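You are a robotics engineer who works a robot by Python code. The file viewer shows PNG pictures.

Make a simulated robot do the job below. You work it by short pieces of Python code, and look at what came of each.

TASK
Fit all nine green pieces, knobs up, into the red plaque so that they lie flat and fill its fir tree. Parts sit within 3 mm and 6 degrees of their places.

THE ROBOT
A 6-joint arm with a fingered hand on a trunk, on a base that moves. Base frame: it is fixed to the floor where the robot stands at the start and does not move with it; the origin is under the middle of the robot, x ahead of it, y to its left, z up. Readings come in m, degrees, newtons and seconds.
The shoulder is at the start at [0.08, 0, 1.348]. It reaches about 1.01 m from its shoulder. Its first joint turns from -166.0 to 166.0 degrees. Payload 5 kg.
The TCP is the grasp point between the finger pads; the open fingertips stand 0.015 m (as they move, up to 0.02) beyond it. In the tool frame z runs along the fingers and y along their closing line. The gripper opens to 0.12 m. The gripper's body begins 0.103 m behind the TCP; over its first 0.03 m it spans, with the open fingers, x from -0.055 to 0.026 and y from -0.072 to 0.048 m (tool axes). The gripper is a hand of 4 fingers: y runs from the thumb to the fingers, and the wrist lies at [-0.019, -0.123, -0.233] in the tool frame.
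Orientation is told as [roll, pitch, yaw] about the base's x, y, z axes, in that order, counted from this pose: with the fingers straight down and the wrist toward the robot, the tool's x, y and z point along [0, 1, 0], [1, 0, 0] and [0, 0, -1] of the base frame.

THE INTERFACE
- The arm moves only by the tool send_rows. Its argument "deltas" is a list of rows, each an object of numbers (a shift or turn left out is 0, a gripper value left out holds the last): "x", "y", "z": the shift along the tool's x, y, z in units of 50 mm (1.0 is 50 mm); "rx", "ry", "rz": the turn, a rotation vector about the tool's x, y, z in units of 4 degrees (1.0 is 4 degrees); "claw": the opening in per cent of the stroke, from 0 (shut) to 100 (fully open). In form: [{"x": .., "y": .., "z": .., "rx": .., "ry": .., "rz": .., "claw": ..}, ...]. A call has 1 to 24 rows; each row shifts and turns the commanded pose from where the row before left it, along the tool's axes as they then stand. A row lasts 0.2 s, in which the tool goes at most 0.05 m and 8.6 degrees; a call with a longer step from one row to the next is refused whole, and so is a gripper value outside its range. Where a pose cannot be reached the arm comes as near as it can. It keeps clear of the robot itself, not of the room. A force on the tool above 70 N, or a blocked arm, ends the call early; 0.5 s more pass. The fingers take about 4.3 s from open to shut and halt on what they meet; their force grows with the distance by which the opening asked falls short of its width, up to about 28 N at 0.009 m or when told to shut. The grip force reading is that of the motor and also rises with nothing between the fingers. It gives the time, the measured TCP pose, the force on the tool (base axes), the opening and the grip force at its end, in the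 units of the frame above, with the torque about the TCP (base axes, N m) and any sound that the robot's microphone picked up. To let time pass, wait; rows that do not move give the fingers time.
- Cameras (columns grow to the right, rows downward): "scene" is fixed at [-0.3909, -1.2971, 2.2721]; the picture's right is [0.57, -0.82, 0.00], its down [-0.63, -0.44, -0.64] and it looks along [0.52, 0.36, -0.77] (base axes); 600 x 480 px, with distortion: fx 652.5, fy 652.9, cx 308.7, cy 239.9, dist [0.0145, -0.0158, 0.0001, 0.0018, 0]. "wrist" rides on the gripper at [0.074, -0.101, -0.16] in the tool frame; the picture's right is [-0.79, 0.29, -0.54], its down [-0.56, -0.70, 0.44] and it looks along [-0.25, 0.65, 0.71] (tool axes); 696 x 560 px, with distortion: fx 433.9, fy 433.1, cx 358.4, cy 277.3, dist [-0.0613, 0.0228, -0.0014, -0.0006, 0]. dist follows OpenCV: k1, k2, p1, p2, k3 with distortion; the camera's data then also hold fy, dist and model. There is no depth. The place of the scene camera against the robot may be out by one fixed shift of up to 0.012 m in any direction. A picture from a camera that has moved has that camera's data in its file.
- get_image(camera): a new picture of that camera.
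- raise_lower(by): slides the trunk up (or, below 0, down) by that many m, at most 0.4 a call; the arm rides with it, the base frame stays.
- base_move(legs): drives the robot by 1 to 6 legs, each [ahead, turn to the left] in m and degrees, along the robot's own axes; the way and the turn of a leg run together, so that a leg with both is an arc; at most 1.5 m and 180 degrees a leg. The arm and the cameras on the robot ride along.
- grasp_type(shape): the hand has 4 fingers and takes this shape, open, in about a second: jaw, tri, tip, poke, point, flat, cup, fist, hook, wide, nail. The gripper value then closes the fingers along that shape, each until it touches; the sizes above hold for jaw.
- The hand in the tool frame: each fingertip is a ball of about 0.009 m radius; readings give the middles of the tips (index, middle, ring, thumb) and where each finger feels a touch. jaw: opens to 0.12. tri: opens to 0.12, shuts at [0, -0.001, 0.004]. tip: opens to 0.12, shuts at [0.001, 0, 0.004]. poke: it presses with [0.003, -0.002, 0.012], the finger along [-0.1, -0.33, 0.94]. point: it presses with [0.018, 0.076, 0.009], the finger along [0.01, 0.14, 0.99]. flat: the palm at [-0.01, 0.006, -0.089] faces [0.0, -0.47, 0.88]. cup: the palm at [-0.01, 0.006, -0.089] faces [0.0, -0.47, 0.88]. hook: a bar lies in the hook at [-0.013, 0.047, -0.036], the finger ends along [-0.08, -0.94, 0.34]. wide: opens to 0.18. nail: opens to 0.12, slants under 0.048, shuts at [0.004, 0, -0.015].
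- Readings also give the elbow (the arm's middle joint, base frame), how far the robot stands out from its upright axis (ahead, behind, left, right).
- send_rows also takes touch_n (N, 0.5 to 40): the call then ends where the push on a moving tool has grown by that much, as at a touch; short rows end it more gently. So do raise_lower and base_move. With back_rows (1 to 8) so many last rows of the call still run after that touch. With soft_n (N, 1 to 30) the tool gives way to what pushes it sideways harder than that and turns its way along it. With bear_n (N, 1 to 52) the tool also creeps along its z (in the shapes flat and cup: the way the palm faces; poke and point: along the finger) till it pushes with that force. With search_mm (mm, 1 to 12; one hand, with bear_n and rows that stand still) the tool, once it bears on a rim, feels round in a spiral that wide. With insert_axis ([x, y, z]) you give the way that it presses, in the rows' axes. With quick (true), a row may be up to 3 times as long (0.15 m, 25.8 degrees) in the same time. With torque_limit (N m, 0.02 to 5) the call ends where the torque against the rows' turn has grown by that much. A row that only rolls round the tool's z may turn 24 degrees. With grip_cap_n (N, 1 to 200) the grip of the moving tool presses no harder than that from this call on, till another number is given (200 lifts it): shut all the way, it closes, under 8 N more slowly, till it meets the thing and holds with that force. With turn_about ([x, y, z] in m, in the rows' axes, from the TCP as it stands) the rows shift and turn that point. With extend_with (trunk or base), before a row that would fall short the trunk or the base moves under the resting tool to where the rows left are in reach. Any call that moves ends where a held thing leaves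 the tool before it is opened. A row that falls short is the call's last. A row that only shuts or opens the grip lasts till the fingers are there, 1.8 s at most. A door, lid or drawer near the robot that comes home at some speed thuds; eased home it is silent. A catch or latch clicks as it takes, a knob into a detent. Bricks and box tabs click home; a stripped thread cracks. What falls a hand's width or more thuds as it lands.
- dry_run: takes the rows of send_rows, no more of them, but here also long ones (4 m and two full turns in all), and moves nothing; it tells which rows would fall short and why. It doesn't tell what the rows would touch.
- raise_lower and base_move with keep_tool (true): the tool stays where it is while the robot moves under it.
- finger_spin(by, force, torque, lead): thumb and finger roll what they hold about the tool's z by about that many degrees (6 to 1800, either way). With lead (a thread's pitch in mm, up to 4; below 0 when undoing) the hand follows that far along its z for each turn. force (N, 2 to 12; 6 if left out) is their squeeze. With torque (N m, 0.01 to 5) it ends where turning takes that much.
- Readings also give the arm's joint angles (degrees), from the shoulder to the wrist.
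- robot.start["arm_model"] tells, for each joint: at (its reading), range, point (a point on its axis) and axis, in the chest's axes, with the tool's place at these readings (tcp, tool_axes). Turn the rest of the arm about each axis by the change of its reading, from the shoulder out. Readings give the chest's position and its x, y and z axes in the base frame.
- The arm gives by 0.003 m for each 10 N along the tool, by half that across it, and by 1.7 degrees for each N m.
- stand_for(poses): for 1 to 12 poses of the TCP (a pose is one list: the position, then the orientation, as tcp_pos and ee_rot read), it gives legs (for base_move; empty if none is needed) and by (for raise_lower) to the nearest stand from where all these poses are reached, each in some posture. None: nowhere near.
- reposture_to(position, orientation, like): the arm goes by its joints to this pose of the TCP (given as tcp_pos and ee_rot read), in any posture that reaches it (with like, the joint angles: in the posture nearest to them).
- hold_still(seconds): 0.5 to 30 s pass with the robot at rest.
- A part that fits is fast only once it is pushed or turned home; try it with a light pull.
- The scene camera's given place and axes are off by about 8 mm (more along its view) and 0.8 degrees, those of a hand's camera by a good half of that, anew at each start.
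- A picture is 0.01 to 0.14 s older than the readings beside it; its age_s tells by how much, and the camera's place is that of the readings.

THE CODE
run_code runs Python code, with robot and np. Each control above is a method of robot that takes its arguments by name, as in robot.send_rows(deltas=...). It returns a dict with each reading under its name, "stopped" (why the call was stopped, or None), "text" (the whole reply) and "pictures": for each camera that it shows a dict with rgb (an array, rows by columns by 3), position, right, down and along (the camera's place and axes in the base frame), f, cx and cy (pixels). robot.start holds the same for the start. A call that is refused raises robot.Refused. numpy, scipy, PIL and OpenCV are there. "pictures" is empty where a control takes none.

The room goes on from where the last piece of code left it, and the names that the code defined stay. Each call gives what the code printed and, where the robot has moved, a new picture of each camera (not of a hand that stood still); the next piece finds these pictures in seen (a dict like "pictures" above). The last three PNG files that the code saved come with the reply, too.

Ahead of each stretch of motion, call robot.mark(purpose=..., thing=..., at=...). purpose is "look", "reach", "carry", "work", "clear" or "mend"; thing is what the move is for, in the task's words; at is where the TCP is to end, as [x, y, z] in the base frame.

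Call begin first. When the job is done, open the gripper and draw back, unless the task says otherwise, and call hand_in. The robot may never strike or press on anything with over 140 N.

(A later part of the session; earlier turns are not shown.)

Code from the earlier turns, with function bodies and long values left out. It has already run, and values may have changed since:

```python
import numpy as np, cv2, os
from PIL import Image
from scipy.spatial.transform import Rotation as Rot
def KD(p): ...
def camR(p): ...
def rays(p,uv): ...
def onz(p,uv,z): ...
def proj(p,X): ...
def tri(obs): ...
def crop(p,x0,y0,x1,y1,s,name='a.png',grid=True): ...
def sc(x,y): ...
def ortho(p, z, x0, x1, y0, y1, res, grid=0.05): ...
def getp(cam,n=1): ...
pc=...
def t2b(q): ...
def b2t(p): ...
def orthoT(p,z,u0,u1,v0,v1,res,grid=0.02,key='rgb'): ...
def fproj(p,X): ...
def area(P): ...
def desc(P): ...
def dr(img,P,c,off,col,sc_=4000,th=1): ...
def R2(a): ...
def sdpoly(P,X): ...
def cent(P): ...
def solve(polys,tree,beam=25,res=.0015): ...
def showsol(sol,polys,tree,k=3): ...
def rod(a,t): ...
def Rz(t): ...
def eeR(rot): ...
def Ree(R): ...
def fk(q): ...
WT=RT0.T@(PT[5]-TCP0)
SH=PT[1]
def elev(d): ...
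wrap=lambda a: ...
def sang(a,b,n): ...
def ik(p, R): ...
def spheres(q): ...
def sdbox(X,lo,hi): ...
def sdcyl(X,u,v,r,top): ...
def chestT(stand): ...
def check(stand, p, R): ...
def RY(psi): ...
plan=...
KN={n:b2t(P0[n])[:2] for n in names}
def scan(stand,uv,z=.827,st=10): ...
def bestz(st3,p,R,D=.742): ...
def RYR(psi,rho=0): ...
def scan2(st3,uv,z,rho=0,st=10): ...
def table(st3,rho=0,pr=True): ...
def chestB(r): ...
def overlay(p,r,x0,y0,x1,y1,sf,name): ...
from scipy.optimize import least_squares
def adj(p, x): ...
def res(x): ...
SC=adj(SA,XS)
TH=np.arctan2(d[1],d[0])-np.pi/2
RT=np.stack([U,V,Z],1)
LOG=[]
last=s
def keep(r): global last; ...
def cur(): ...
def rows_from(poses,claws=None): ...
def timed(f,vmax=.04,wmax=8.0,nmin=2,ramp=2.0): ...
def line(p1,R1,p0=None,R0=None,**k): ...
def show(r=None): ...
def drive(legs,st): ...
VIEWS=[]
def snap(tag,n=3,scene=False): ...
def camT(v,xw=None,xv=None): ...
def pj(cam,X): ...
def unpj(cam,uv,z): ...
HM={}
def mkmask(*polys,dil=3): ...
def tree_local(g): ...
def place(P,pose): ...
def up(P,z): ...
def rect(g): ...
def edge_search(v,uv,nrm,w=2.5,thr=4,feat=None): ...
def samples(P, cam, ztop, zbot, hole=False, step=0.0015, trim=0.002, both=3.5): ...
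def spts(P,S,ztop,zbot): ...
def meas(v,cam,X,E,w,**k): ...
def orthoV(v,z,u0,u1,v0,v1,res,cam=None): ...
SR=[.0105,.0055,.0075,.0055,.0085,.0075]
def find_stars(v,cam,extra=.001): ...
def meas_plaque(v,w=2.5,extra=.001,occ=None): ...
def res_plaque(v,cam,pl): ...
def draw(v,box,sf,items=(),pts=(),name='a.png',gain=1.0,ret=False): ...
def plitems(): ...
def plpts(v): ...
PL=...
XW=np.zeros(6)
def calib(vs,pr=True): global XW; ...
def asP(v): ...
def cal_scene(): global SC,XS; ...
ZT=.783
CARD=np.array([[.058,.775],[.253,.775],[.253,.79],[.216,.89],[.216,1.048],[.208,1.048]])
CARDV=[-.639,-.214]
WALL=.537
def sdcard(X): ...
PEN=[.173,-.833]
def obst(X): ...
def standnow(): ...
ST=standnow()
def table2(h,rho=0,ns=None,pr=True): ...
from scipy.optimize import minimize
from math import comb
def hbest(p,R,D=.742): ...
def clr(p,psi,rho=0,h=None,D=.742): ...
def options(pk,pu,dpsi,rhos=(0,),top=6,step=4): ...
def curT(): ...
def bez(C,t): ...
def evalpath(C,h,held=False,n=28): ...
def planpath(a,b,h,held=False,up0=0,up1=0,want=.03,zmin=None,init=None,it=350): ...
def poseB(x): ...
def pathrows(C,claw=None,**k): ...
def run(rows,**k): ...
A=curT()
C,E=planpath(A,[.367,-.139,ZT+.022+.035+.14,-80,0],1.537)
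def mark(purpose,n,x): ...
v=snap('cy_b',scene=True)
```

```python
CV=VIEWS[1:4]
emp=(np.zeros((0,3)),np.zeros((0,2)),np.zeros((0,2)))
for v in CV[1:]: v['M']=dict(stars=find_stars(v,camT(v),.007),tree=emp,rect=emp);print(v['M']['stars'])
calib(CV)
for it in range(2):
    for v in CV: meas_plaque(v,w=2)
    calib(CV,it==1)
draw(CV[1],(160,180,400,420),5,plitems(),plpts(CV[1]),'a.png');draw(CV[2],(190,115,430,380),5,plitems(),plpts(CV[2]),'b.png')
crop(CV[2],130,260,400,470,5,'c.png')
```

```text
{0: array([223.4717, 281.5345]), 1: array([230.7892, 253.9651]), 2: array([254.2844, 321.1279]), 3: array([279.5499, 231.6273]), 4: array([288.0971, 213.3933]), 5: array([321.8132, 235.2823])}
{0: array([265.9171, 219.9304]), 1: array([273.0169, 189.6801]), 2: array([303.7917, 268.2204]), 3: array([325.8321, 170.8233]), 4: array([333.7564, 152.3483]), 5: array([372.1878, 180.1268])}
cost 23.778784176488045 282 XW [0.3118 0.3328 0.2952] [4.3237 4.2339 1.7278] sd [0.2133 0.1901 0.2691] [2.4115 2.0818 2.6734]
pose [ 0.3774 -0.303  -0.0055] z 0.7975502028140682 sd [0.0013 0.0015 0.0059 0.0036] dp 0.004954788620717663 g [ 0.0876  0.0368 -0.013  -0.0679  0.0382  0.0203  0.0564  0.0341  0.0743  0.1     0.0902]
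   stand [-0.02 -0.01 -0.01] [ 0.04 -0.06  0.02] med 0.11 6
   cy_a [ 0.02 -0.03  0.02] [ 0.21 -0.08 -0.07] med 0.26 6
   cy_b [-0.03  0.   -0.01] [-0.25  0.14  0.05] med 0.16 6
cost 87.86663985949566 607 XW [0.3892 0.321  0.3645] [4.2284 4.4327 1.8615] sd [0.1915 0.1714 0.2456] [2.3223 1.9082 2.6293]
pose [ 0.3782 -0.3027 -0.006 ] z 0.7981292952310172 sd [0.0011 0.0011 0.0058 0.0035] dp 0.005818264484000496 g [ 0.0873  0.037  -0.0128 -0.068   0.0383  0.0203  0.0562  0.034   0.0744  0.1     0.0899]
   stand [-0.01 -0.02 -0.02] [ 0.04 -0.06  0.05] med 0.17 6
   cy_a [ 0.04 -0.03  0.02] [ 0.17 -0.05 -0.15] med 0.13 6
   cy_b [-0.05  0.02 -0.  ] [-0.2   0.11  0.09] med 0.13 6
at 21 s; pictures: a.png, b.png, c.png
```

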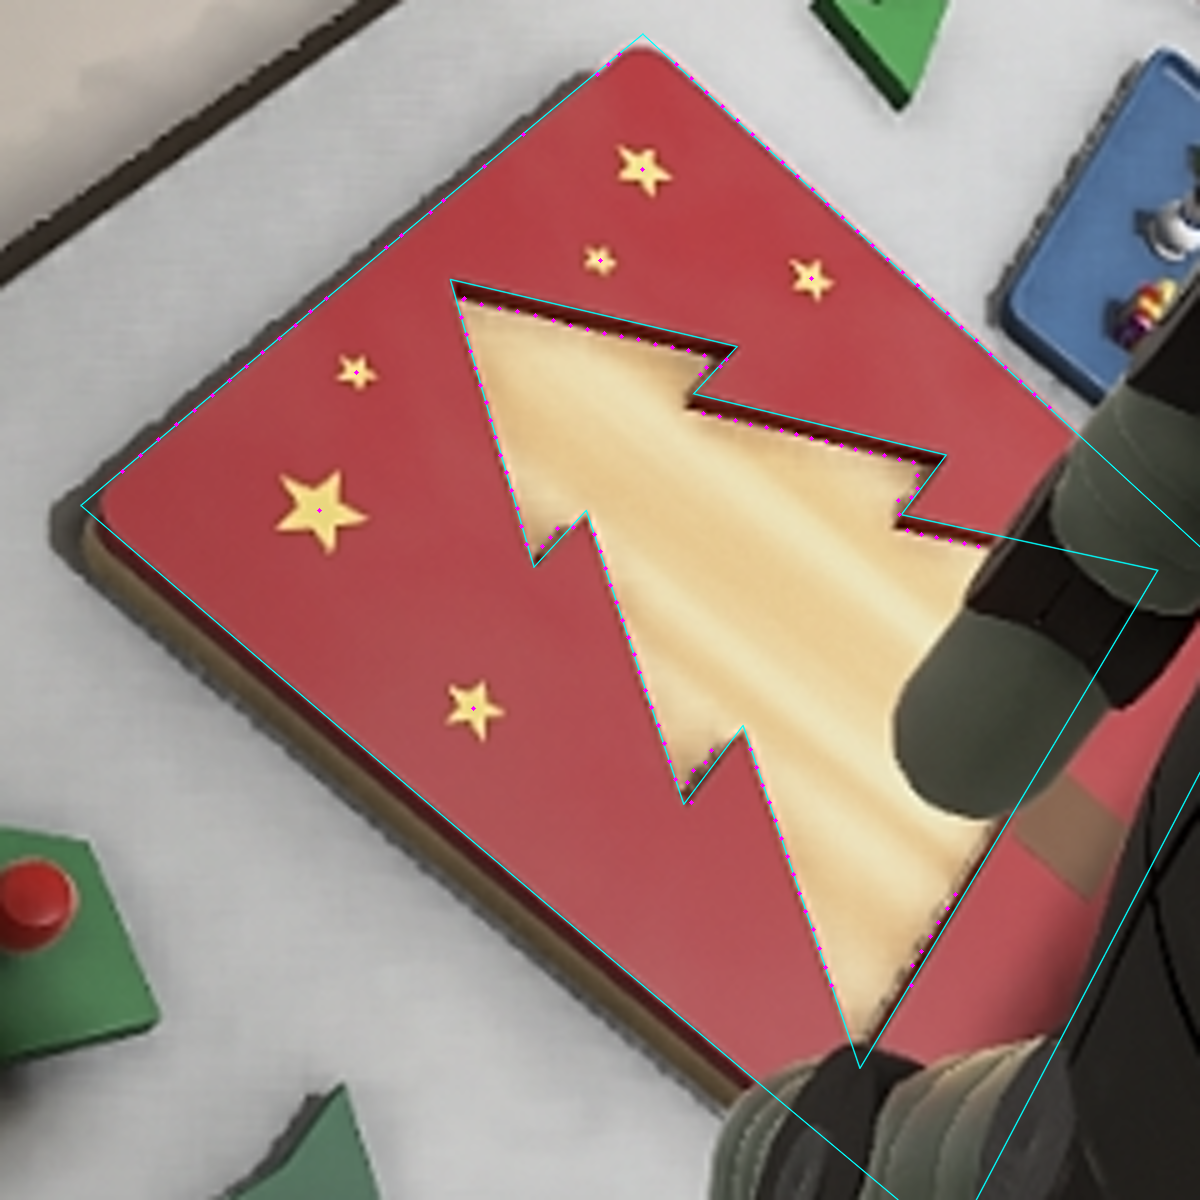

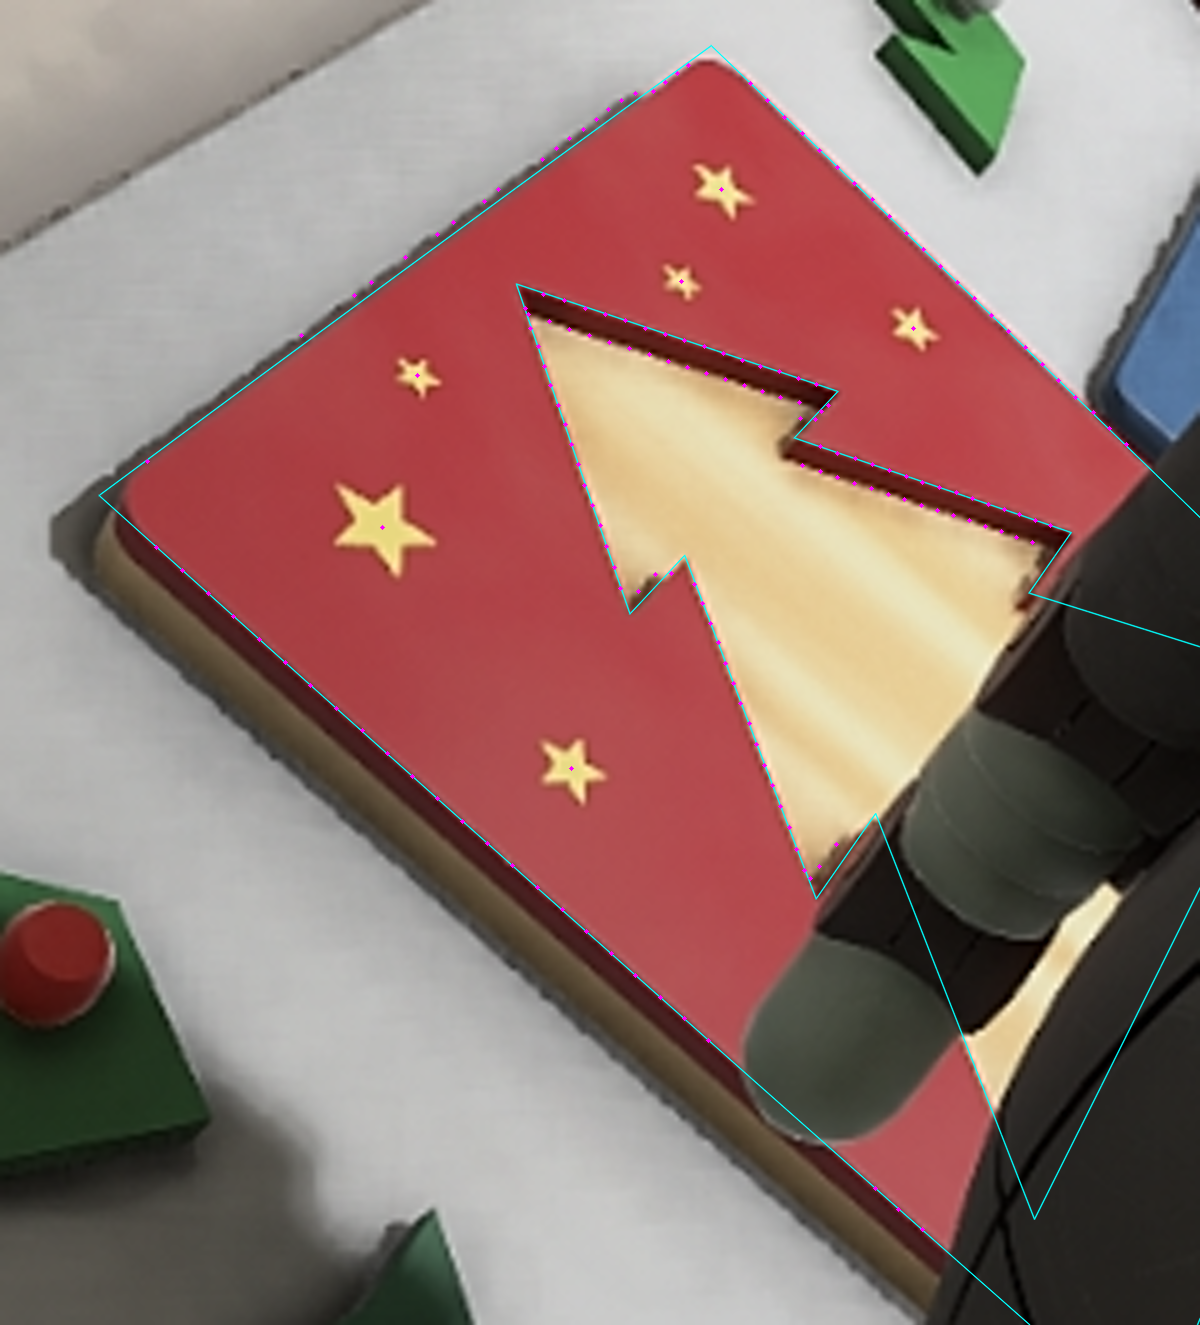

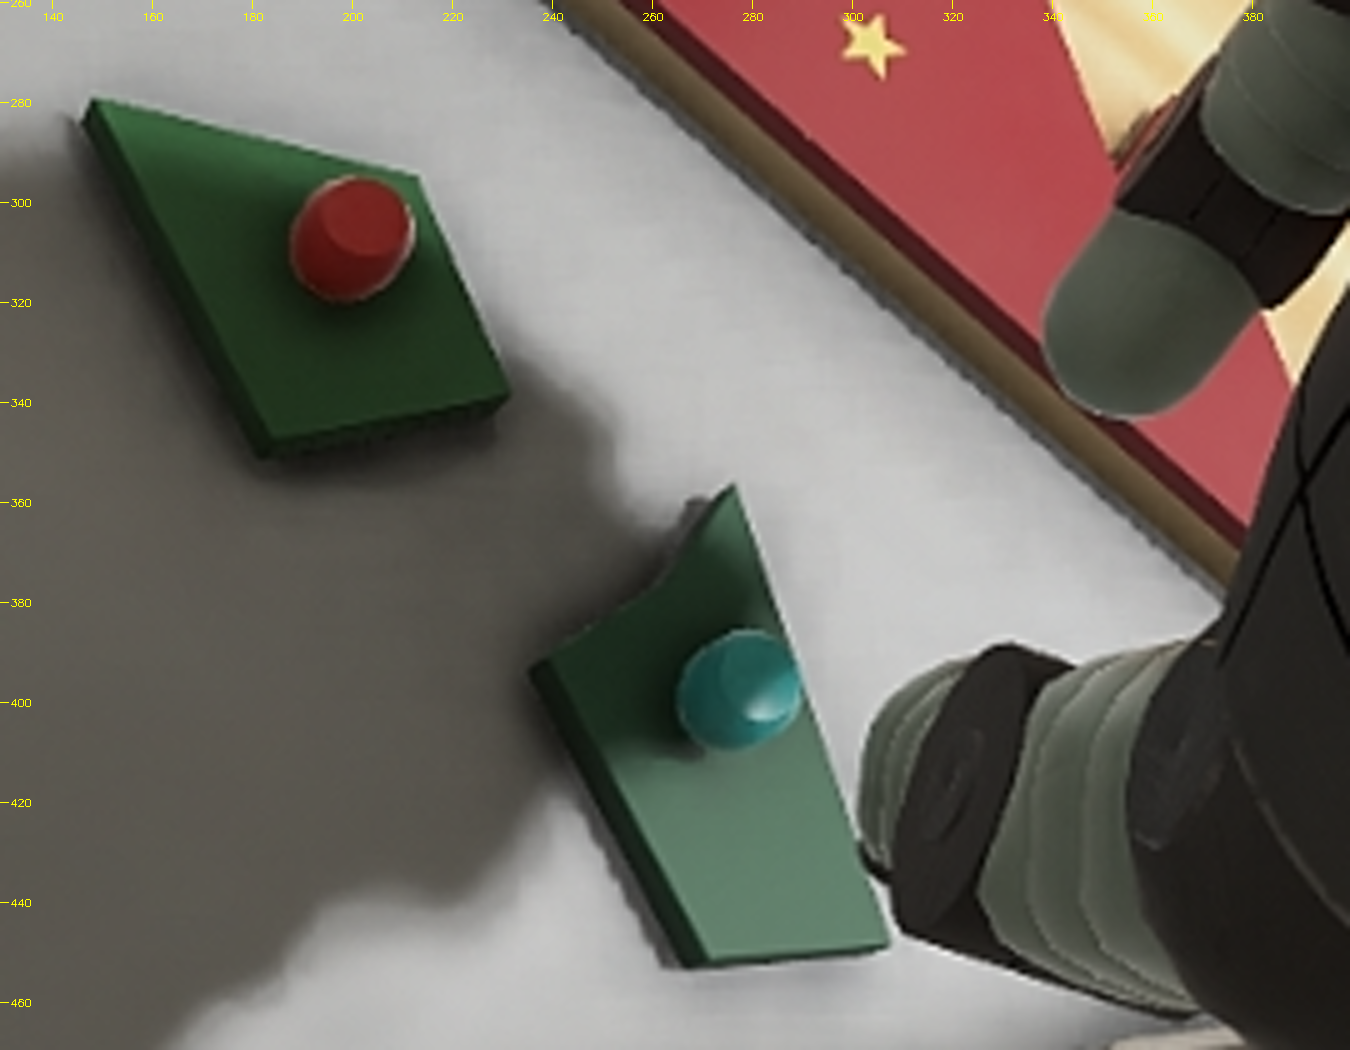

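```python
print(np.array([l['fingertips'] for l in LOG[2:]])[:,[0,3]].reshape(-1,6))
def meas(v,cam,X,E,w,**k):
    uv=pj(cam,X);t=pj(cam,X+E*.0005)-uv;t/=np.linalg.norm(t,axis=1)[:,None]+1e-12;n=np.c_[t[:,1],-t[:,0]]  # n points to the polygon's inside (CCW seen from above)
    m,ok,g=edge_search(v,uv,n,w,**k);return m,n,ok
def tops(P,step,trim):
    out=[]
    for i in range(len(P)):
        L=np.linalg.norm(P[(i+1)%len(P)]-P[i]);tr=min(trim,L*.3)
        out+=[(i,t,0) for t in np.linspace(tr/L,1-tr/L,max(2,int(L/step)))]
    return np.array(out)
def meas_plaque(v,w=2.5,extra=.001,occ=None):
    cam=camT(v);M={'stars':find_stars(v,cam,extra)};occ=occ or v.get('occ')
    if occ is not None and M['stars']:
        for k in list(M['stars']):
            c=place(PL['stars'],PL['pose'])[k];ring=c+(SR[k]+.001)*np.c_[np.cos(np.arange(12)*.5236),np.sin(np.arange(12)*.5236)]
            if occ(up(ring,PL['z'])).any(): del M['stars'][k]
    for key,P,ft,trim in(('tree',tree_local(PL['g']),np.array([-1,1.2,0]),.003),('rect',rect(PL['g']),np.array([1,-1.03,0]),.01)):
        P=place(P,PL['pose']);S=tops(P,.004,trim);X,E=spts(P,S,PL['z'],0);m,n,ok=meas(v,cam,X,E,w,feat=ft,thr=6)
        if occ is not None: ok&=~occ(X)
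        M[key]=(S[ok],m[ok],n[ok])
        if key=='tree' and occ is None:
            S2=samples(P,cam,PL['z'],PL['z']-PL['dp'],True,step=.006,trim=.01,both=2.5);S2=S2[(S2[:,2]==1)&np.isin(S2[:,0],S2[S2[:,2]==0,0])]
            if len(S2):
                X,E=spts(P,S2,PL['z'],PL['z']-PL['dp']);m2,n2,ok2=meas(v,cam,X,E,w);M[key]=(np.r_[S[ok],S2[ok2]],np.r_[m[ok],m2[ok2]],np.r_[n[ok],n2[ok2]])
    v['M']=M;return M
# index tip outline
v=CV[0];an=np.radians(np.arange(50,215,6));nn=np.c_[np.cos(an),np.sin(an)];c=np.array([356,325.5]);rr=17.5
for it in range(2):
    m,ok,g=edge_search(dict(rgb=v['rgb'],mask=np.zeros((560,696))),c+nn*rr,nn,3);o=least_squares(lambda x:np.linalg.norm(m[ok]-x[:2],axis=1)-x[2],[*c,rr]);c,rr=o.x[:2],o.x[2]
print('tip',c,rr,np.abs(o.fun).max())
CT0=np.mean([eeR(v['r']['ee_rot']).T@(v['position']-v['r']['tcp_pos']) for v in VIEWS],0);CR0=Rot.from_matrix([eeR(v['r']['ee_rot']).T@camR(v) for v in VIEWS]).mean().as_matrix();print(CT0)
def camTool(xw=None):
    xw=XW if xw is None else xw;return CR0@Rot.from_rotvec(xw[:3]).as_matrix(),CT0+CR0@xw[3:]
TIP=np.array([l['fingertips'][0] for l in LOG[3:6]]).mean(0);TIPUV=c.copy()
EXTRA=[lambda xw,pl:(pj(camTool(xw),TIP)[0]-TIPUV)/2.]
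for it in range(2):
    for v in CV: meas_plaque(v,w=2)
    calib(CV,it==1)
print(pj(camTool(),TIP), 'tip radius',rr/433*np.linalg.norm(TIP-camTool()[1]))
a=draw(CV[2],(345,20,485,160),6,ret=True);b=draw(CV[1],(305,65,445,205),6,ret=True);Image.fromarray(np.hstack([a,b])).save('a.png')
```

```text
[[ 0.002   0.0189  0.0039  0.0009 -0.023   0.0028]
 [ 0.0009  0.0248  0.0048  0.     -0.025   0.0022]
 [ 0.0009  0.0248  0.0048  0.     -0.025   0.0022]
 [ 0.0009  0.0248  0.0048  0.     -0.025   0.0022]]
tip [355.2816 325.9529] 17.326848537047304 0.22930110717710406
[ 0.0735 -0.1005 -0.1599]
cost 103.72574120199033 805 XW [0.1547 0.2187 0.4564] [5.967  3.4531 1.3225] sd [0.1843 0.1537 0.2345] [1.1188 1.1551 1.9346]
pose [ 0.3771 -0.3031 -0.0108] z 0.7977296356091395 sd [0.0008 0.0011 0.0055 0.0019] dp 0.005353419117728522 g [ 0.0871  0.0365 -0.0131 -0.0681  0.0383  0.0202  0.0559  0.0337  0.0734  0.1     0.0899]
   stand [-0.04 -0.01 -0.03] [ 0.07 -0.33 -0.24] med 0.3 6
   cy_a [ 0.06 -0.01  0.01] [ 0.15 -0.28  0.14] med 0.13 6
   cy_b [-0.05 -0.04  0.  ] [-0.22  0.61  0.09] med 0.19 6
[[353.869  323.4378]] tip radius 0.00870624089855921
at 21 s; pictures: a.png
```

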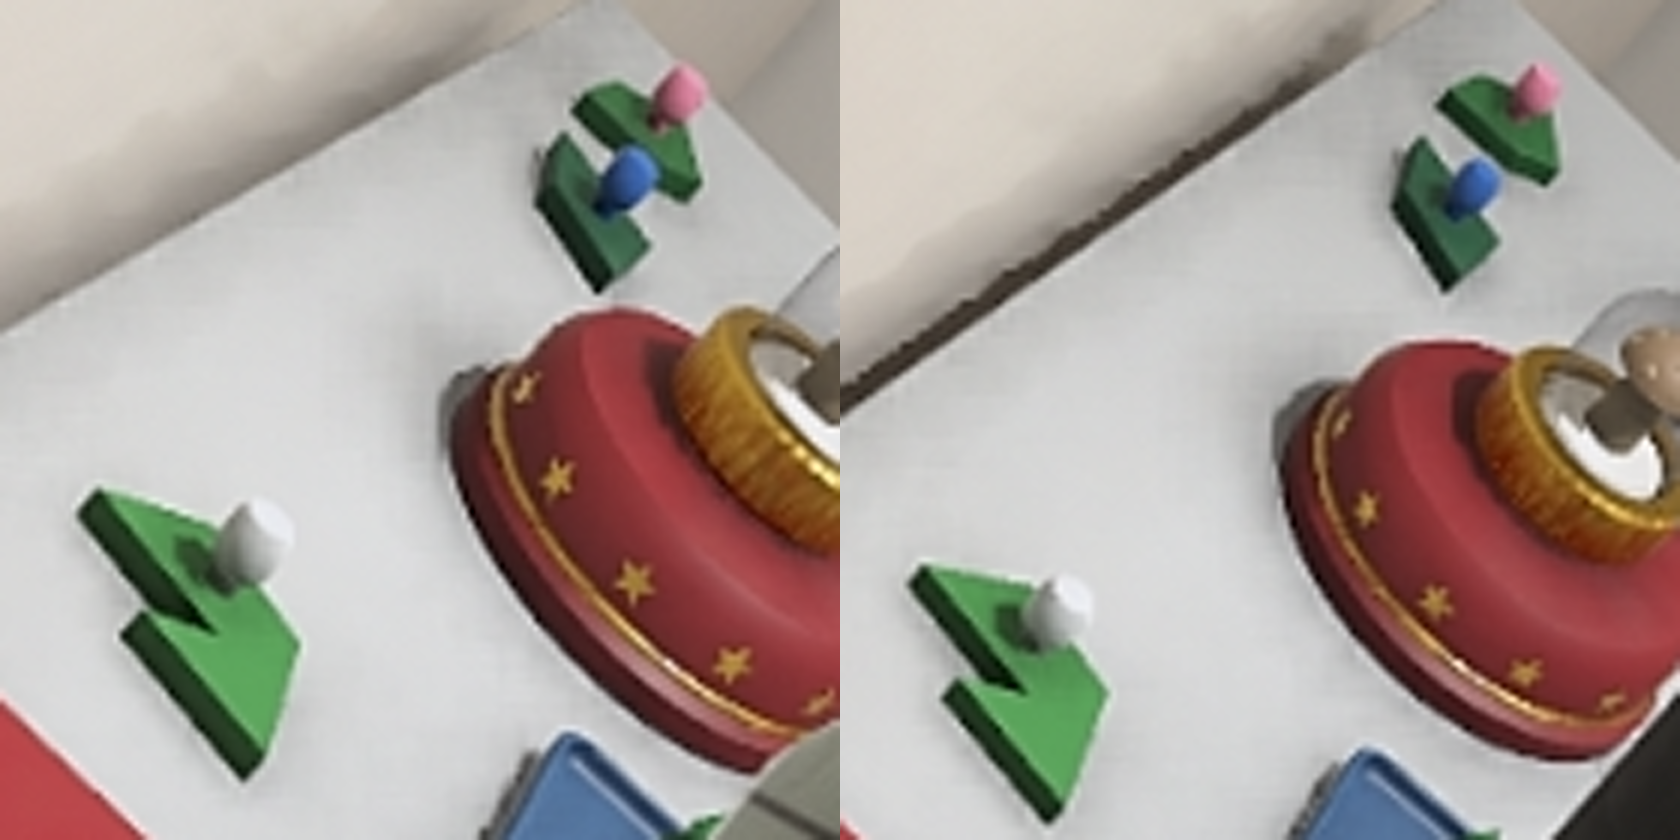

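```python
v=CV[0]
print(v['rgb'][400,267:279].T);print(v['rgb'][318:330,240].T)
v=CV[2];print(v['rgb'][235,305:320].T);print(v['rgb'][315,216:228].T)
print(CV[2]['rgb'][205,298:312].T)
for v in CV:
    cam=camT(v)
    for key,P in(('tree',tree_local(PL['g'])),('rect',rect(PL['g']))):
        S,m,n=v['M'][key];X,_=spts(place(P,PL['pose']),S,PL['z'],PL['z']-PL['dp']);r=((m-pj(cam,X))*n).sum(1)
        print(v['tag'],key,[(int(i),int(l),int(((S[:,0]==i)&(S[:,2]==l)).sum()),round(float(np.median(r[(S[:,0]==i)&(S[:,2]==l)])),2)) for i,l in sorted(set(map(tuple,S[:,[0,2]])))])
```

```text
[[182 182 182 181 173 165 188 186 178 178 180 184]
 [ 83  83  82  82  82  96 152 175 175 178 180 184]
 [ 86  85  85  86  85  98 154 175 176 178 180 185]]
[[179 174 174 170 171 173 196 159 163 171 173 174]
 [178 173 174 170 171 168 170  97  71  69  69  70]
 [178 174 174 171 172 168 170  98  73  72  72  73]]
[[177 178 177 177 176 176 177 177 173 165 165 102  96 127 161]
 [ 68  68  68  67  67  68  69  70  72  80 105  60  53  68  80]
 [ 72  72  72  72  72  73  74  74  73  73  89  41  37  57  77]]
[[ 29  30  30  32  30  24 138 162 157 160 161 165]
 [ 47  50  51  53  49  40 148 167 159 161 162 165]
 [ 27  28  29  30  28  23 137 163 158 160 161 165]]
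[[179 178 177 179 177 167 176 221 225 223 221 223 224 227]
 [ 71  69  68  69  68  66  94 162 183 187 186 188 190 194]
 [ 73  73  71  73  72  63  76 126 134 133 131 133 135 140]]
stand tree [(0, 0, 15, -0.04), (1, 0, 4, 0.25), (2, 0, 15, -0.14), (3, 0, 5, -0.0), (4, 0, 16, -0.34), (5, 0, 36, -0.12), (6, 0, 16, 0.76), (7, 0, 5, 0.1), (8, 0, 15, 1.19), (9, 0, 4, 0.21), (10, 0, 15, 1.42)]
stand rect [(0, 0, 50, 0.19), (1, 0, 44, -0.0), (2, 0, 50, -0.34), (3, 0, 44, -0.01)]
cy_a tree [(0, 0, 15, -0.08), (1, 0, 4, -0.11), (2, 0, 15, -0.03), (3, 0, 5, 0.0), (4, 0, 13, -0.09), (5, 0, 7, 0.52), (6, 0, 1, 2.04), (6, 1, 3, -0.27), (7, 0, 5, 0.21), (8, 0, 2, 1.85), (8, 1, 10, -0.14), (9, 0, 4, -0.08), (10, 0, 3, -0.27), (10, 1, 10, -0.09)]
cy_a rect [(0, 0, 38, -0.04), (2, 0, 33, -0.05), (3, 0, 44, -0.02)]
cy_b tree [(0, 0, 15, -0.21), (1, 0, 4, 0.07), (2, 0, 15, -0.16), (8, 0, 15, 0.04), (8, 1, 10, 0.0), (9, 0, 4, -0.09), (10, 0, 15, -0.28), (10, 1, 10, 0.19)]
cy_b rect [(0, 0, 33, 0.07), (2, 0, 29, 0.07), (3, 0, 44, 0.02)]
at 21 s; pictures: none, as the robot has not moved
```

```python
LUM=np.array([.299,.587,.114])
def meas_poly(v,cam,P,zt,zb,hole,chroma,step,trim,w=2.,occ=None,T=None,bottom=True):
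    # P CCW 2D polygon, T optional rigid transform (R,t) to table frame. chroma: positive on the material side
    S=tops(P,step,trim);X,E=spts(P,S,zt,zb);Xb=X.copy();Xb[:,2]=zb;sg=-1 if hole else 1
    N=np.c_[E[:,1],-E[:,0],np.zeros(len(E))]*sg
    if T is not None: X=X@T[0].T+T[1];Xb=Xb@T[0].T+T[1];E=E@T[0].T;N=N@T[0].T
    face=((cam[1]-X)*N).sum(1)>0
    mc,n,okc=meas(v,cam,X,E,w,feat=chroma*sg,thr=2.5)
    wd=np.abs(((pj(cam,Xb)-pj(cam,X))*n).sum(1))
    a,oa,ga=edge_search(v,mc,n,1.,thr=5,feat=LUM);b,ob,gb=edge_search(v,mc,n,1.,thr=5,feat=-LUM)
    ua=oa&(~ob|(ga>gb));m=np.where(ua[:,None],a,np.where(ob[:,None],b,mc));ok=okc.copy()
    mt,_,okt=meas(v,cam,X,E,w,feat=LUM*sg,thr=2.5);m[face]=mt[face];ok[face]=(okt&(wd>2.2))[face]
    mb,nb,okb=meas(v,cam,Xb,E,min(w,1.5),feat=-LUM*sg,thr=15);okb&=face&bottom
    if hole: okb&=(S[:,1]>.2)&(S[:,1]<.8)
    if occ is not None: ok&=~occ(X);okb&=~occ(Xb)
    Sb=S.copy();Sb[:,2]=1
    return np.r_[S[ok],Sb[okb]],np.r_[m[ok],mb[okb]],np.r_[n[ok],nb[okb]]
def meas_plaque(v,w=2.,extra=.001):
    cam=camT(v);M={'stars':find_stars(v,cam,extra)};occ=(lambda X:occluded(cam,X,v['items'])) if v.get('items') else None
    if occ is not None:
        for k in list(M['stars']):
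            c=place(PL['stars'],PL['pose'])[k];ring=c+(SR[k]+.0005)*np.c_[np.cos(np.arange(12)*.5236),np.sin(np.arange(12)*.5236)]
            if occ(up(ring,PL['z'])).any(): del M['stars'][k]
    M['tree']=meas_poly(v,cam,place(tree_local(PL['g']),PL['pose']),PL['z'],PL['z']-PL['dp'],True,np.array([1,-1.2,0]),.004,.003,w,occ)
    M['rect']=meas_poly(v,cam,place(rect(PL['g']),PL['pose']),PL['z'],PL['z']-PL['dp'],False,np.array([1,-1.03,0]),.004,.01,w,occ,bottom=False)
    v['M']=M;return M
TIP=np.array([.001,.0239,.004])
for it in range(2):
    for v in CV: meas_plaque(v,w=2)
    calib(CV,it==1)
def edgestat(S,r): return [(int(i),int(l),int(((S[:,0]==i)&(S[:,2]==l)).sum()),round(float(np.median(r[(S[:,0]==i)&(S[:,2]==l)])),2)) for i,l in sorted(set(map(tuple,S[:,[0,2]])))]
for v in CV:
    S,m,n=v['M']['tree'];X,_=spts(place(tree_local(PL['g']),PL['pose']),S,PL['z'],PL['z']-PL['dp']);print(edgestat(S,((m-pj(camT(v),X))*n).sum(1)))
# knob model: profile (height above piece top, radius)
KP=dict(h=.020,h0=.007,r=.0065,rt=.0052)
def knob_rings(kp=None):
    k=kp or KP;t=np.linspace(-1,1,7);return [(0,.003)]+list(zip((k['h']+k['h0'])/2+t*(k['h']-k['h0'])/2,k['r']-(k['r']-k['rt'])*t*t))
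CIRC=np.c_[np.cos(np.arange(48)*np.pi/24),np.sin(np.arange(48)*np.pi/24)]
def knob_pts(kp=None,head=False): return np.vstack([up(CIRC*r,h) for h,r in knob_rings(kp)[1 if head else 0:]])
def Tof(pose,z,tilt=(0,0)): return Rot.from_rotvec([*tilt,0]).as_matrix()@Rz(pose[2]),np.array([pose[0],pose[1],z])
TK=.006
def occmask(cam,items,dil=2):
    m=np.zeros((560,696),np.uint8)
    for P,T in items:
        q=pj(cam,knob_pts()@T[0].T+T[1]);cv2.fillConvexPoly(m,cv2.convexHull(np.round(q).astype(np.int32)),1)
        if P is not None:
            for z in np.linspace(0,-TK,5): cv2.fillPoly(m,[np.round(pj(cam,up(P,z)@T[0].T+T[1])).astype(np.int32)],1)
    return cv2.dilate(m,np.ones((2*dil+1,)*2,np.uint8))
def occluded(cam,X,items,dil=2):
    m=occmask(cam,items,dil);q=np.round(pj(cam,X)).astype(int);return m[np.clip(q[:,1],0,559),np.clip(q[:,0],0,695)]>0
def triT(obs):
    X,e=tri([(asP(v),uv) for v,uv in obs]);return b2t(X),e
print('red top',triT([(CV[2],(202.3,302.7)),(CV[1],(167.7,358.6)),(CV[0],(37,338))]))
print('red corner',triT([(CV[2],(148.2,279.4)),(CV[0],(41.2,311))]))
print('white top',triT([(CV[2],(390.3,105.3)),(CV[1],(344,163.5)),(CV[0],(336.8,350))]))
print('white corner',triT([(CV[2],(389,145.8)),(CV[1],(341.5,199)),(CV[0],(311,374))]))
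print('toadstool',triT([(CV[2],(410,511)),(CV[1],(331,520))]),'music top',triT([(CV[2],(493,75)),(CV[1],(445,128))]))
print('pink',triT([(CV[2],(458.3,35)),(CV[1],(420.7,79))]),'blue',triT([(CV[2],(449.7,48.7)),(CV[1],(410.5,95.3))]))
```

```text
cost 28.285059610253075 702 XW [0.3982 0.3244 0.3374] [4.8969 3.708  0.8962] sd [0.1845 0.1544 0.2336] [1.1123 1.1613 1.9874]
pose [ 0.3782 -0.303  -0.0059] z 0.799280688213543 sd [0.0009 0.0011 0.0055 0.0019] dp 0.005750002417252736 g [ 0.0874  0.0368 -0.0129 -0.068   0.0386  0.0206  0.0563  0.0342  0.0743  0.1     0.09  ]
   stand [-0.03 -0.01 -0.04] [ 0.02 -0.11  0.05] med 0.13 6
   cy_a [ 0.04 -0.01  0.02] [ 0.22 -0.11 -0.22] med 0.1 6
   cy_b [-0.04 -0.02  0.02] [-0.23  0.22  0.16] med 0.11 6
[(0, 1, 9, 0.06), (1, 0, 4, -0.06), (2, 1, 9, 0.07), (3, 0, 5, -0.28), (4, 0, 17, 0.06), (5, 0, 37, -0.03), (6, 1, 11, -0.03), (7, 0, 5, -0.16), (8, 1, 9, -0.02), (9, 0, 4, -0.17), (10, 1, 9, -0.08)]
[(0, 0, 15, 0.01), (1, 0, 4, -0.09), (2, 0, 15, 0.05), (3, 1, 2, 1.04), (4, 0, 13, -0.03), (5, 1, 5, -0.21), (6, 0, 5, -0.05), (6, 1, 3, -0.07), (7, 1, 3, 1.11), (8, 0, 15, 0.06), (8, 1, 9, -0.01), (9, 0, 4, 0.01), (10, 0, 15, 0.04), (10, 1, 9, -0.03)]
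[(0, 0, 15, -0.07), (1, 0, 4, 0.15), (2, 0, 15, -0.1), (3, 1, 1, 0.11), (8, 0, 15, 0.0), (8, 1, 9, -0.01), (9, 0, 4, 0.11), (10, 0, 15, 0.05), (10, 1, 9, 0.1)]
red top (array([ 0.4378, -0.1554,  0.8072]), [array([0.8, 0.4]), array([-0.6, -0.5]), array([-0.1,  0.1])])
red corner (array([ 0.4723, -0.1529,  0.7904]), [array([-0.1, -0.3]), array([-0.1,  0.2])])
white top (array([ 0.4526, -0.4826,  0.81  ]), [array([0.3, 0.7]), array([-0.1,  0.2]), array([ 0.2, -0.7])])
white corner (array([ 0.4242, -0.4516,  0.7907]), [array([-0.3,  0.3]), array([0.4, 0.4]), array([ 0.2, -0.6])])
toadstool (array([ 0.2613, -0.1367,  0.8082]), [array([0.1, 0.6]), array([-0. , -0.5])]) music top (array([ 0.3866, -0.6579,  0.8568]), [array([1.1, 1.1]), array([-1. , -0.9])])
pink (array([ 0.4712, -0.8477,  0.8057]), [array([-0.2, -0.2]), array([0.2, 0.2])]) blue (array([ 0.4617, -0.7677,  0.8055]), [array([0., 0.]), array([-0., -0.])])
at 21 s; pictures: none, as the robot has not moved
```

```python
GRN=np.array([-1,1.,0])
PC={}  # name -> dict(P local (origin at knob), pose on table)
ZP=.791
def knob_meas(v,cam,T,w=2.5,others=()):
    q=pj(cam,knob_pts(head=True)@T[0].T+T[1]);D=CIRC;i=(q@D.T).argmax(0);m,ok,g=edge_search(v,q[i],D,w,thr=8)
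    return m[ok],D[ok]
def knob_res(cam,T,M,kp=None):
    if not len(M[0]): return np.zeros(0)
    q=pj(cam,knob_pts(kp,True)@T[0].T+T[1]);return (q@M[1].T).max(0)-(M[0]*M[1]).sum(1)
rob=lambda q,c=1.:np.sign(q)*c*np.sqrt(np.log1p((q/c)**2))
def piece_meas(v,cam,P,T,w=2.,others=(),bottom=True):
    return meas_poly(v,cam,P,0,-TK,False,GRN,.0012,.0015,w,lambda X:occluded(cam,X,[(None,T)]+list(others)),T,bottom)
def piece_res(cam,P,T,M,tk=None):
    S,m,n=M
    if not len(S): return np.zeros(0)
    X,_=spts(P,S,0,-(tk or TK));return ((pj(cam,X@T[0].T+T[1])-m)*n).sum(1)*np.where(S[:,2]>0,.6,1)
def fit_shape(n,vs,Pw=None,kn=None,freeknob=False,zs=.0003,ws=(3.5,2,1.5),pr=True):
    if Pw is None: Pw=place(PC[n]['P'],PC[n]['pose']);kn=PC[n]['pose'][:2]
    Pw=np.array(Pw,float)
    if area(Pw)<0:Pw=Pw[::-1]
    N=len(Pw);x=np.r_[Pw.ravel(),kn,ZP,TK,[KP[k] for k in('h','h0','r','rt')],np.zeros(2*(len(vs)-1))];xi=x.copy()
    def un(x): return x[:2*N].reshape(N,2),x[2*N:2*N+2],x[2*N+2],x[2*N+3],dict(zip(('h','h0','r','rt'),x[2*N+4:2*N+8])),np.r_[x[2*N+8:],0,0].reshape(-1,2)
    cams=[camT(v) for v in vs]
    for w in ws:
        P,k,z,tk,kp,off=un(x);Ms=[(piece_meas(v,c,P-k,Tof([*(k+o),0],z),w),knob_meas(v,c,Tof([*(k+o),0],z),w)) for v,c,o in zip(vs,cams,off)]
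        def f(x):
            P,k,z,tk,kp,off=un(x);r=[(x-xi)[:2*N+2]/.004,[(z-ZP)/zs,(tk-TK)/(.001 if freeknob else .00002)],(x-xi)[2*N+4:2*N+8]/(.002 if freeknob else 1e-5),off.ravel()/.0004]
            for c,(M,K),o in zip(cams,Ms,off): T=Tof([*(k+o),0],z);r+=[rob(piece_res(c,P-k,T,M,tk)/.4),rob(knob_res(c,T,K,kp)/.5)]
            return np.concatenate(r)
        o=least_squares(f,x,x_scale=1e-3,max_nfev=20);x=o.x
        if freeknob: KP.update(un(x)[4])
    P,k,z,tk,kp,off=un(x);PC.setdefault(n,{}).update(P=P-k,pose=np.r_[k,0],z=z)
    tiles=[]
    for v,c,(M,K),o_ in zip(vs,cams,Ms,off): tiles.append(tile(v,P-k,Tof([*(k+o_),0],z),[M[1],K[0]]))
    if pr: print(n,'knob',k,'z %.4f tk %.4f'%(z,tk),{a:round(b*1000,2) for a,b in kp.items()} if freeknob else '','area %.0f'%(area(P)*1e6),desc(P),'off',(off*1000).round(1).tolist())
    return np.hstack(tiles)
def tile(v,P,T,pts=(),size=600,extra=(),pad=8,gain=1.4):
    c=camT(v);X=up(P,0)@T[0].T+T[1];q=pj(c,np.r_[X,knob_pts()@T[0].T+T[1]]);m=(q.max(0)+q.min(0))/2;h=int((q.max(0)-q.min(0)).max()/2+pad)
    x0=int(np.clip(m[0]-h,0,696-2*h));y0=int(np.clip(m[1]-h,0,560-2*h));sf=size/(2*h)
    im=draw(v,(x0,y0,x0+2*h,y0+2*h),sf,[(X,(255,255,0)),(up(CIRC*KP['rt'],KP['h'])@T[0].T+T[1],(255,255,0))]+list(extra),pts,gain=gain,ret=True);return cv2.resize(im,(size,size))
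KP.update(h=.018,h0=.006)
c=camT(CV[2])
ini=dict(red=([(148.2,279.4),(184,347.5),(231.5,338.5),(213,295)],(202.3,302.7)),cyan=([(276,356),(260,377),(239,390.5),(272,451.5),(307.5,448.5)],(280.5,394.5)))
ims=[]
Pw=unpj(camT(CV[0]),[(326,333.7),(322.5,357),(314,348.3),(311,374),(336.3,367),(339.3,349)],ZP)[:,:2]
ims.append(fit_shape('white',CV,Pw,[.4526,-.4826],True,.002))
for n,(a,b) in ini.items(): ims.append(fit_shape(n,CV[1:] if n=='cyan' else CV,unpj(c,a,ZP)[:,:2],unpj(c,b,ZP+.018)[0,:2],True,.002))
ims[2]=np.hstack([ims[2],ims[2][:,:600]*0])
Image.fromarray(np.vstack(ims)).save('a.png')
```

```text
white knob [ 0.4539 -0.4855] z 0.7909 tk 0.0074 {'h': np.float64(13.2), 'h0': np.float64(6.04), 'r': np.float64(6.37), 'rt': np.float64(6.05)} area 1353 <61> 37.0 <308> 18.7 <51> 36.4 <63> 39.9 <124> 29.6 <113> 28.4 off [[-0.3, -0.0], [-0.1, 0.0], [0.0, 0.0]]
red knob [ 0.438  -0.1551] z 0.7906 tk 0.0078 {'h': np.float64(15.43), 'h0': np.float64(5.28), 'r': np.float64(6.75), 'rt': np.float64(5.68)} area 1212 <54> 47.3 <103> 29.8 <82> 31.2 <121> 39.2 off [[0.2, -0.1], [-0.1, 0.2], [0.0, 0.0]]
cyan knob [ 0.3689 -0.1423] z 0.7916 tk 0.0080 {'h': np.float64(16.23), 'h0': np.float64(5.85), 'r': np.float64(6.38), 'rt': np.float64(5.85)} area 1309 <55> 18.2 <201> 16.4 <94> 40.4 <117> 23.8 <75> 60.7 off [[-0.7, 0.3], [0.0, 0.0]]
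at 21 s; pictures: a.png
```

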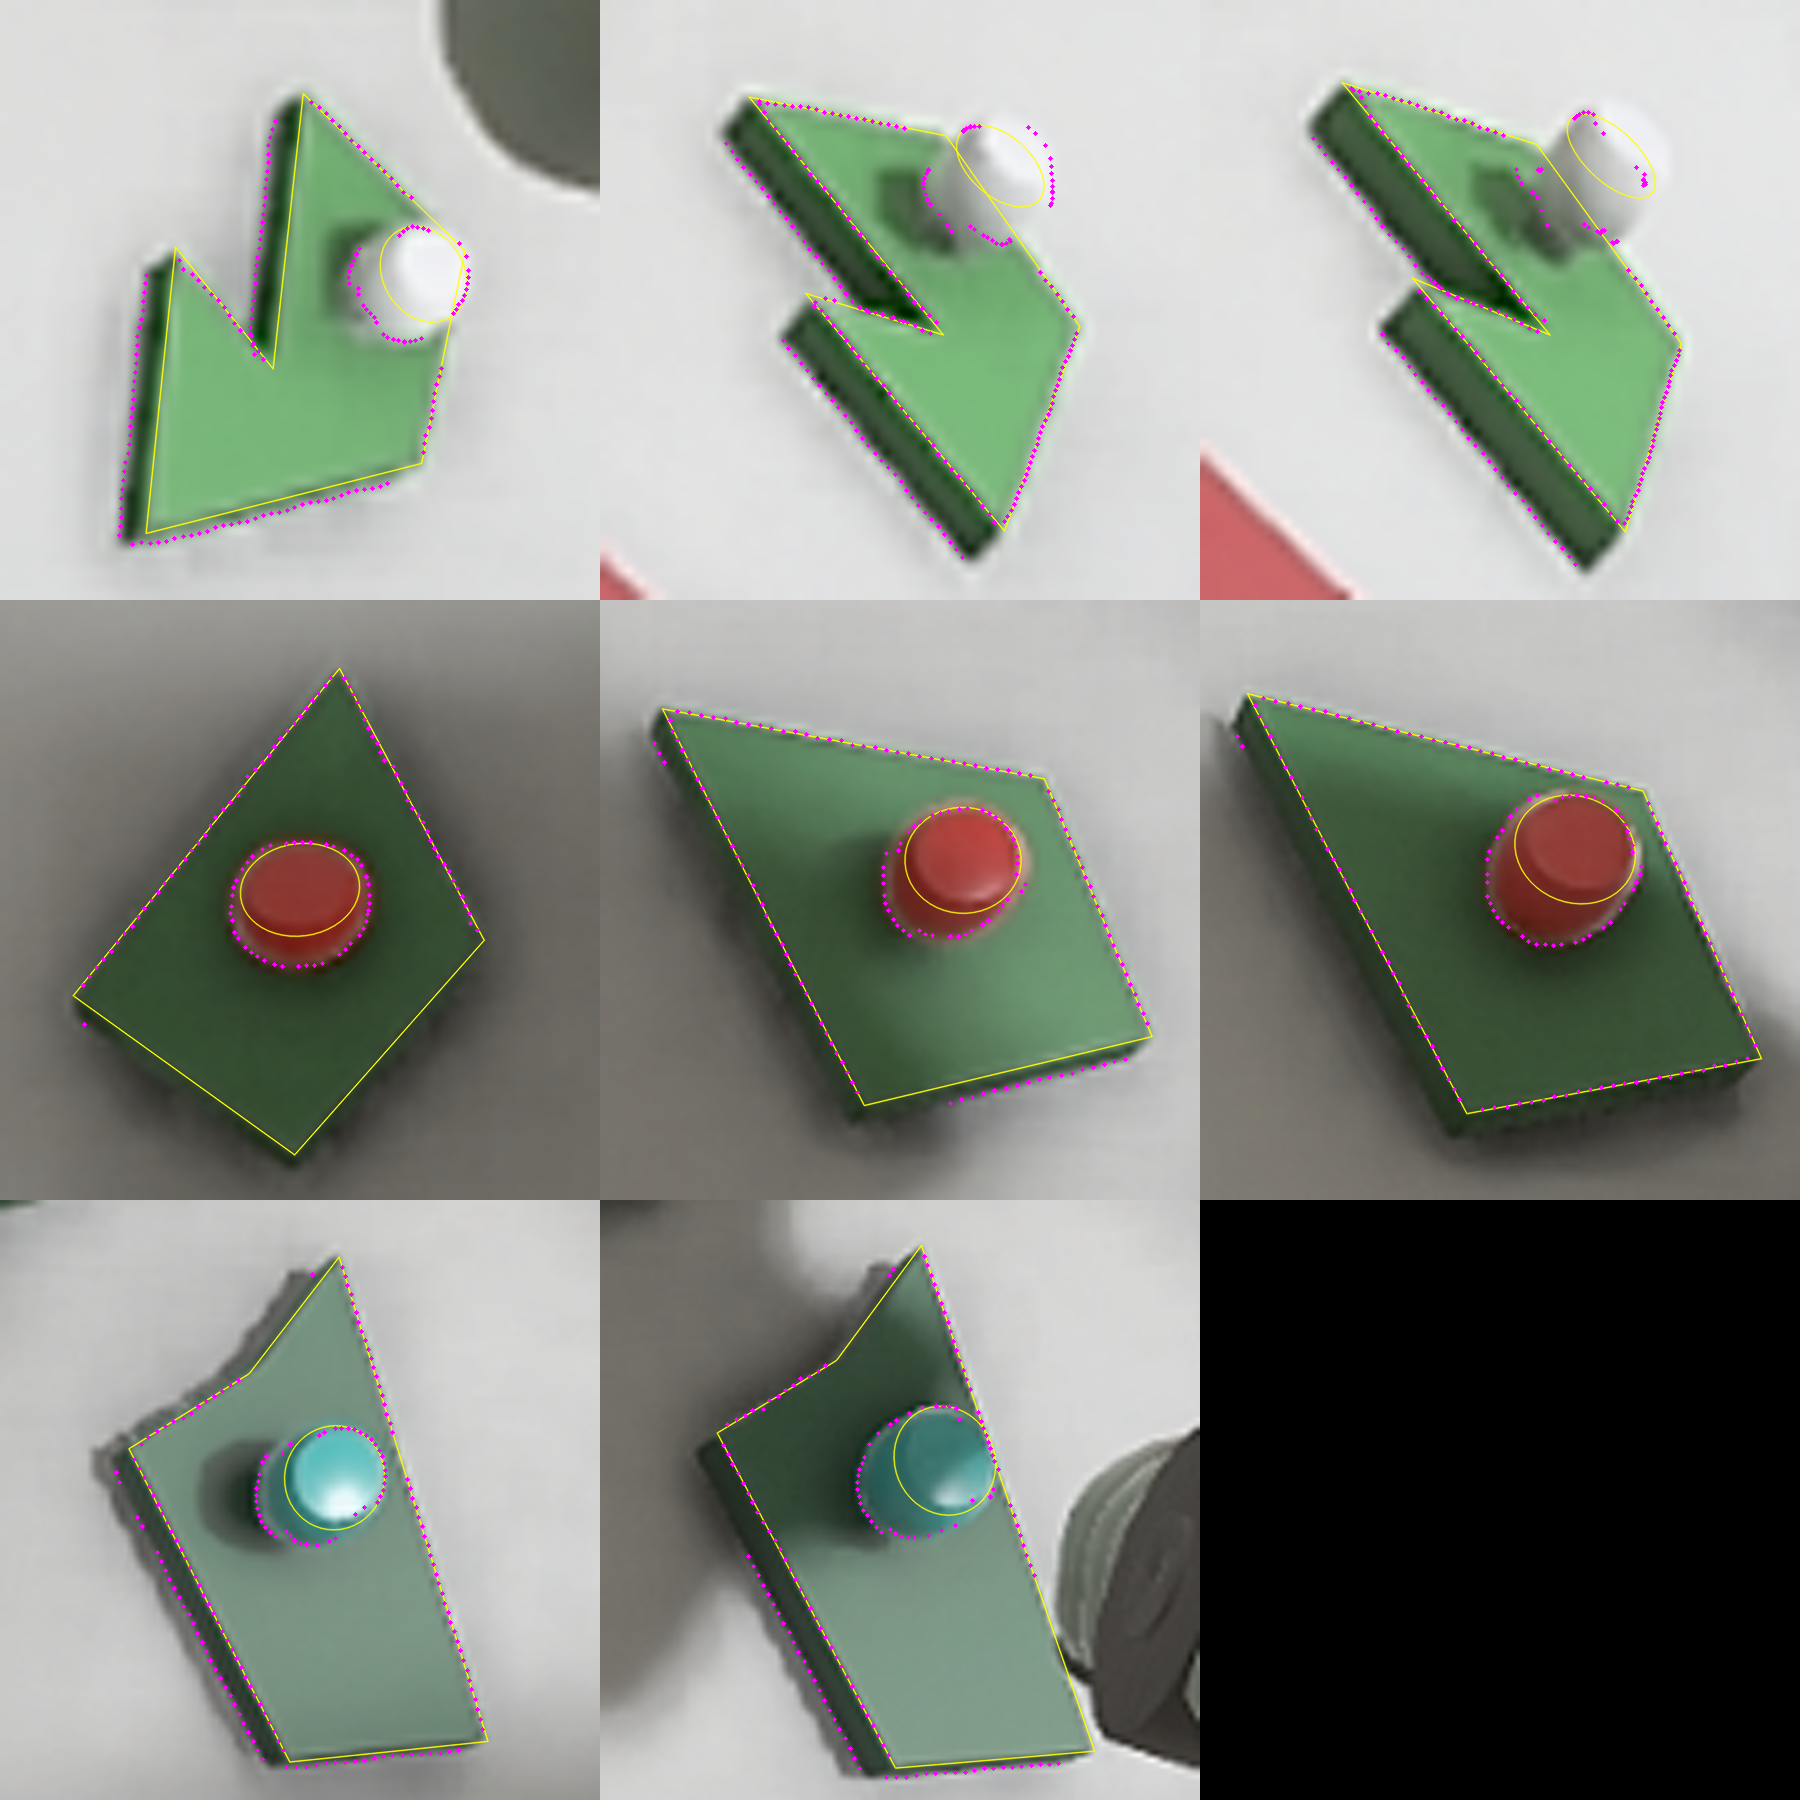

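```python
KP.update(h=.017,h0=.004,r=.0065,rt=.0049);TK=.0075;ZP=.791;ZT=.7835
def meas_poly(v,cam,P,zt,zb,hole,chroma,step,trim,w=2.,occ=None,T=None,bottom=True):
    S=tops(P,step,trim);X,E=spts(P,S,zt,zb);Xb=X.copy();Xb[:,2]=zb;sg=-1 if hole else 1
    N=np.c_[E[:,1],-E[:,0],np.zeros(len(E))]*sg
    if T is not None: X=X@T[0].T+T[1];Xb=Xb@T[0].T+T[1];E=E@T[0].T;N=N@T[0].T
    mc,n,okc=meas(v,cam,X,E,w,feat=chroma*sg,thr=2.5)
    wd=np.abs(((pj(cam,Xb)-pj(cam,X))*n).sum(1));face=(((cam[1]-X)*N).sum(1)>0)&(wd>.6)
    a,oa,ga=edge_search(v,mc,n,1.25,thr=5,feat=LUM);b,ob,gb=edge_search(v,mc,n,1.25,thr=5,feat=-LUM)
    ua=oa&(~ob|(ga>gb));m=np.where(ua[:,None],a,np.where(ob[:,None],b,mc));ok=okc.copy()
    mt,_,okt=meas(v,cam,X,E,w,feat=LUM*sg,thr=2.5);m[face]=mt[face];ok[face]=(okt&(wd>(2.2 if hole else 1.2)))[face]
    mb,nb,okb=meas(v,cam,Xb,E,min(w,1.5),feat=-LUM*sg,thr=15);okb&=face&bottom
    if hole: okb&=(S[:,1]>.2)&(S[:,1]<.8)
    if occ is not None: ok&=~occ(X);okb&=~occ(Xb)
    Sb=S.copy();Sb[:,2]=1
    return np.r_[S[ok],Sb[okb]],np.r_[m[ok],mb[okb]],np.r_[n[ok],nb[okb]]
fit_shape('white',CV);fit_shape('red',CV);fit_shape('cyan',CV[1:])
TOAD=[.2613,-.1367]
def obst(X):
    return dict(card=sdcard(X),wall=WALL-X[:,0],pen=np.minimum(sdcyl(X,*PEN,.019,ZT+.08),sdcyl(X,*PEN,.014,ZT+.162)),music=np.minimum(sdcyl(X,.387,-.65,.064,ZT+.055),sdcyl(X,.387,-.652,.035,ZT+.105)),dome=sdcyl(X,.236,-.73,.036,ZT+.065),tray=sdcyl(X,.345,-.832,.06,ZT+.03),toad=np.minimum(sdcyl(X,*TOAD,.015,ZT+.035),sdcyl(X,*TOAD,.045,ZT+.012)))
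cal_scene()
k=PC['cyan']['pose'];A=curT();B=np.r_[k[:2]-(RY(-80)@[.001,0,0])[:2],.813,-80,0];print(B,evalpath([A,B],standnow()[3],n=4))
mark('reach','cyan',B)
run(pathrows([A,B],claw=19,vmax=.02));v=snap('cy_c')
crop(v,230,270,450,470,5)
```

```text
white knob [ 0.4535 -0.4855] z 0.7910 tk 0.0075  area 1356 <61> 36.8 <307> 18.3 <51> 36.2 <63> 40.0 <125> 29.5 <112> 28.4 off [[-0.1, 0.1], [0.0, 0.1], [0.0, 0.0]]
red knob [ 0.438  -0.1547] z 0.7910 tk 0.0075  area 1209 <54> 47.2 <103> 29.7 <82> 31.2 <121> 39.1 off [[0.1, -0.3], [-0.1, 0.1], [0.0, 0.0]]
cyan knob [ 0.3688 -0.1426] z 0.7912 tk 0.0075  area 1299 <52> 15.0 <203> 19.7 <94> 40.3 <117> 23.9 <74> 60.3 off [[-0.7, 0.4], [0.0, 0.0]]
5.0055259800084 [-0.3508  0.8421  0.2023] [-0.0065  0.0071 -0.0006]
cardTR [ 0.1969 -0.639   1.0483] [array([-0.2,  0.1]), array([-0. , -0.5])]
dome [ 0.2357 -0.7264  0.8335] [array([-0.,  0.]), array([ 0. , -0.1])]
yel [ 0.2289 -0.8632  0.8067] [array([-0.2,  0.1]), array([ 0. , -0.3])]
pen [ 0.1698 -0.8353  0.9402] [array([-0.,  0.]), array([-0. , -0.1])]
cardback [ 0.2369 -0.6405  0.7874] [array([-0.1,  0. ]), array([ 0. , -0.3])]
cardTL [[ 0.2123 -0.2205  1.0483]]
table [[ 0.004   0.0007  0.7835]
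 [ 0.519  -0.0016  0.7835]
 [ 0.517  -0.9423  0.7835]
 [-0.0005 -0.9437  0.7835]] skirt [0.5225 0.5273 0.5227 0.5261]
[  0.3678  -0.1428   0.813  -80.       0.    ] [[  0.0354   3.8032   0.7023   0.8803 117.908 ]
 [  0.0321   7.4348   0.7127   0.8579 120.0909]
 [  0.0296  11.5145   0.7236   0.8354 122.4436]
 [  0.0285  16.3663   0.7351   0.813  125.1588]]
t 22.2 stop None T [ 0.3705 -0.1446  0.8134] [ -0.3   0.2 -80.1] F [-0.5, -0.2, 0.4] w 0.0239 g 0.0 q [-42.0, 41.6, 0.0, 35.9, -30.1, -98.8, 124.6] chest 1.4387
at 22 s; pictures: scene, wrist, a.png
```

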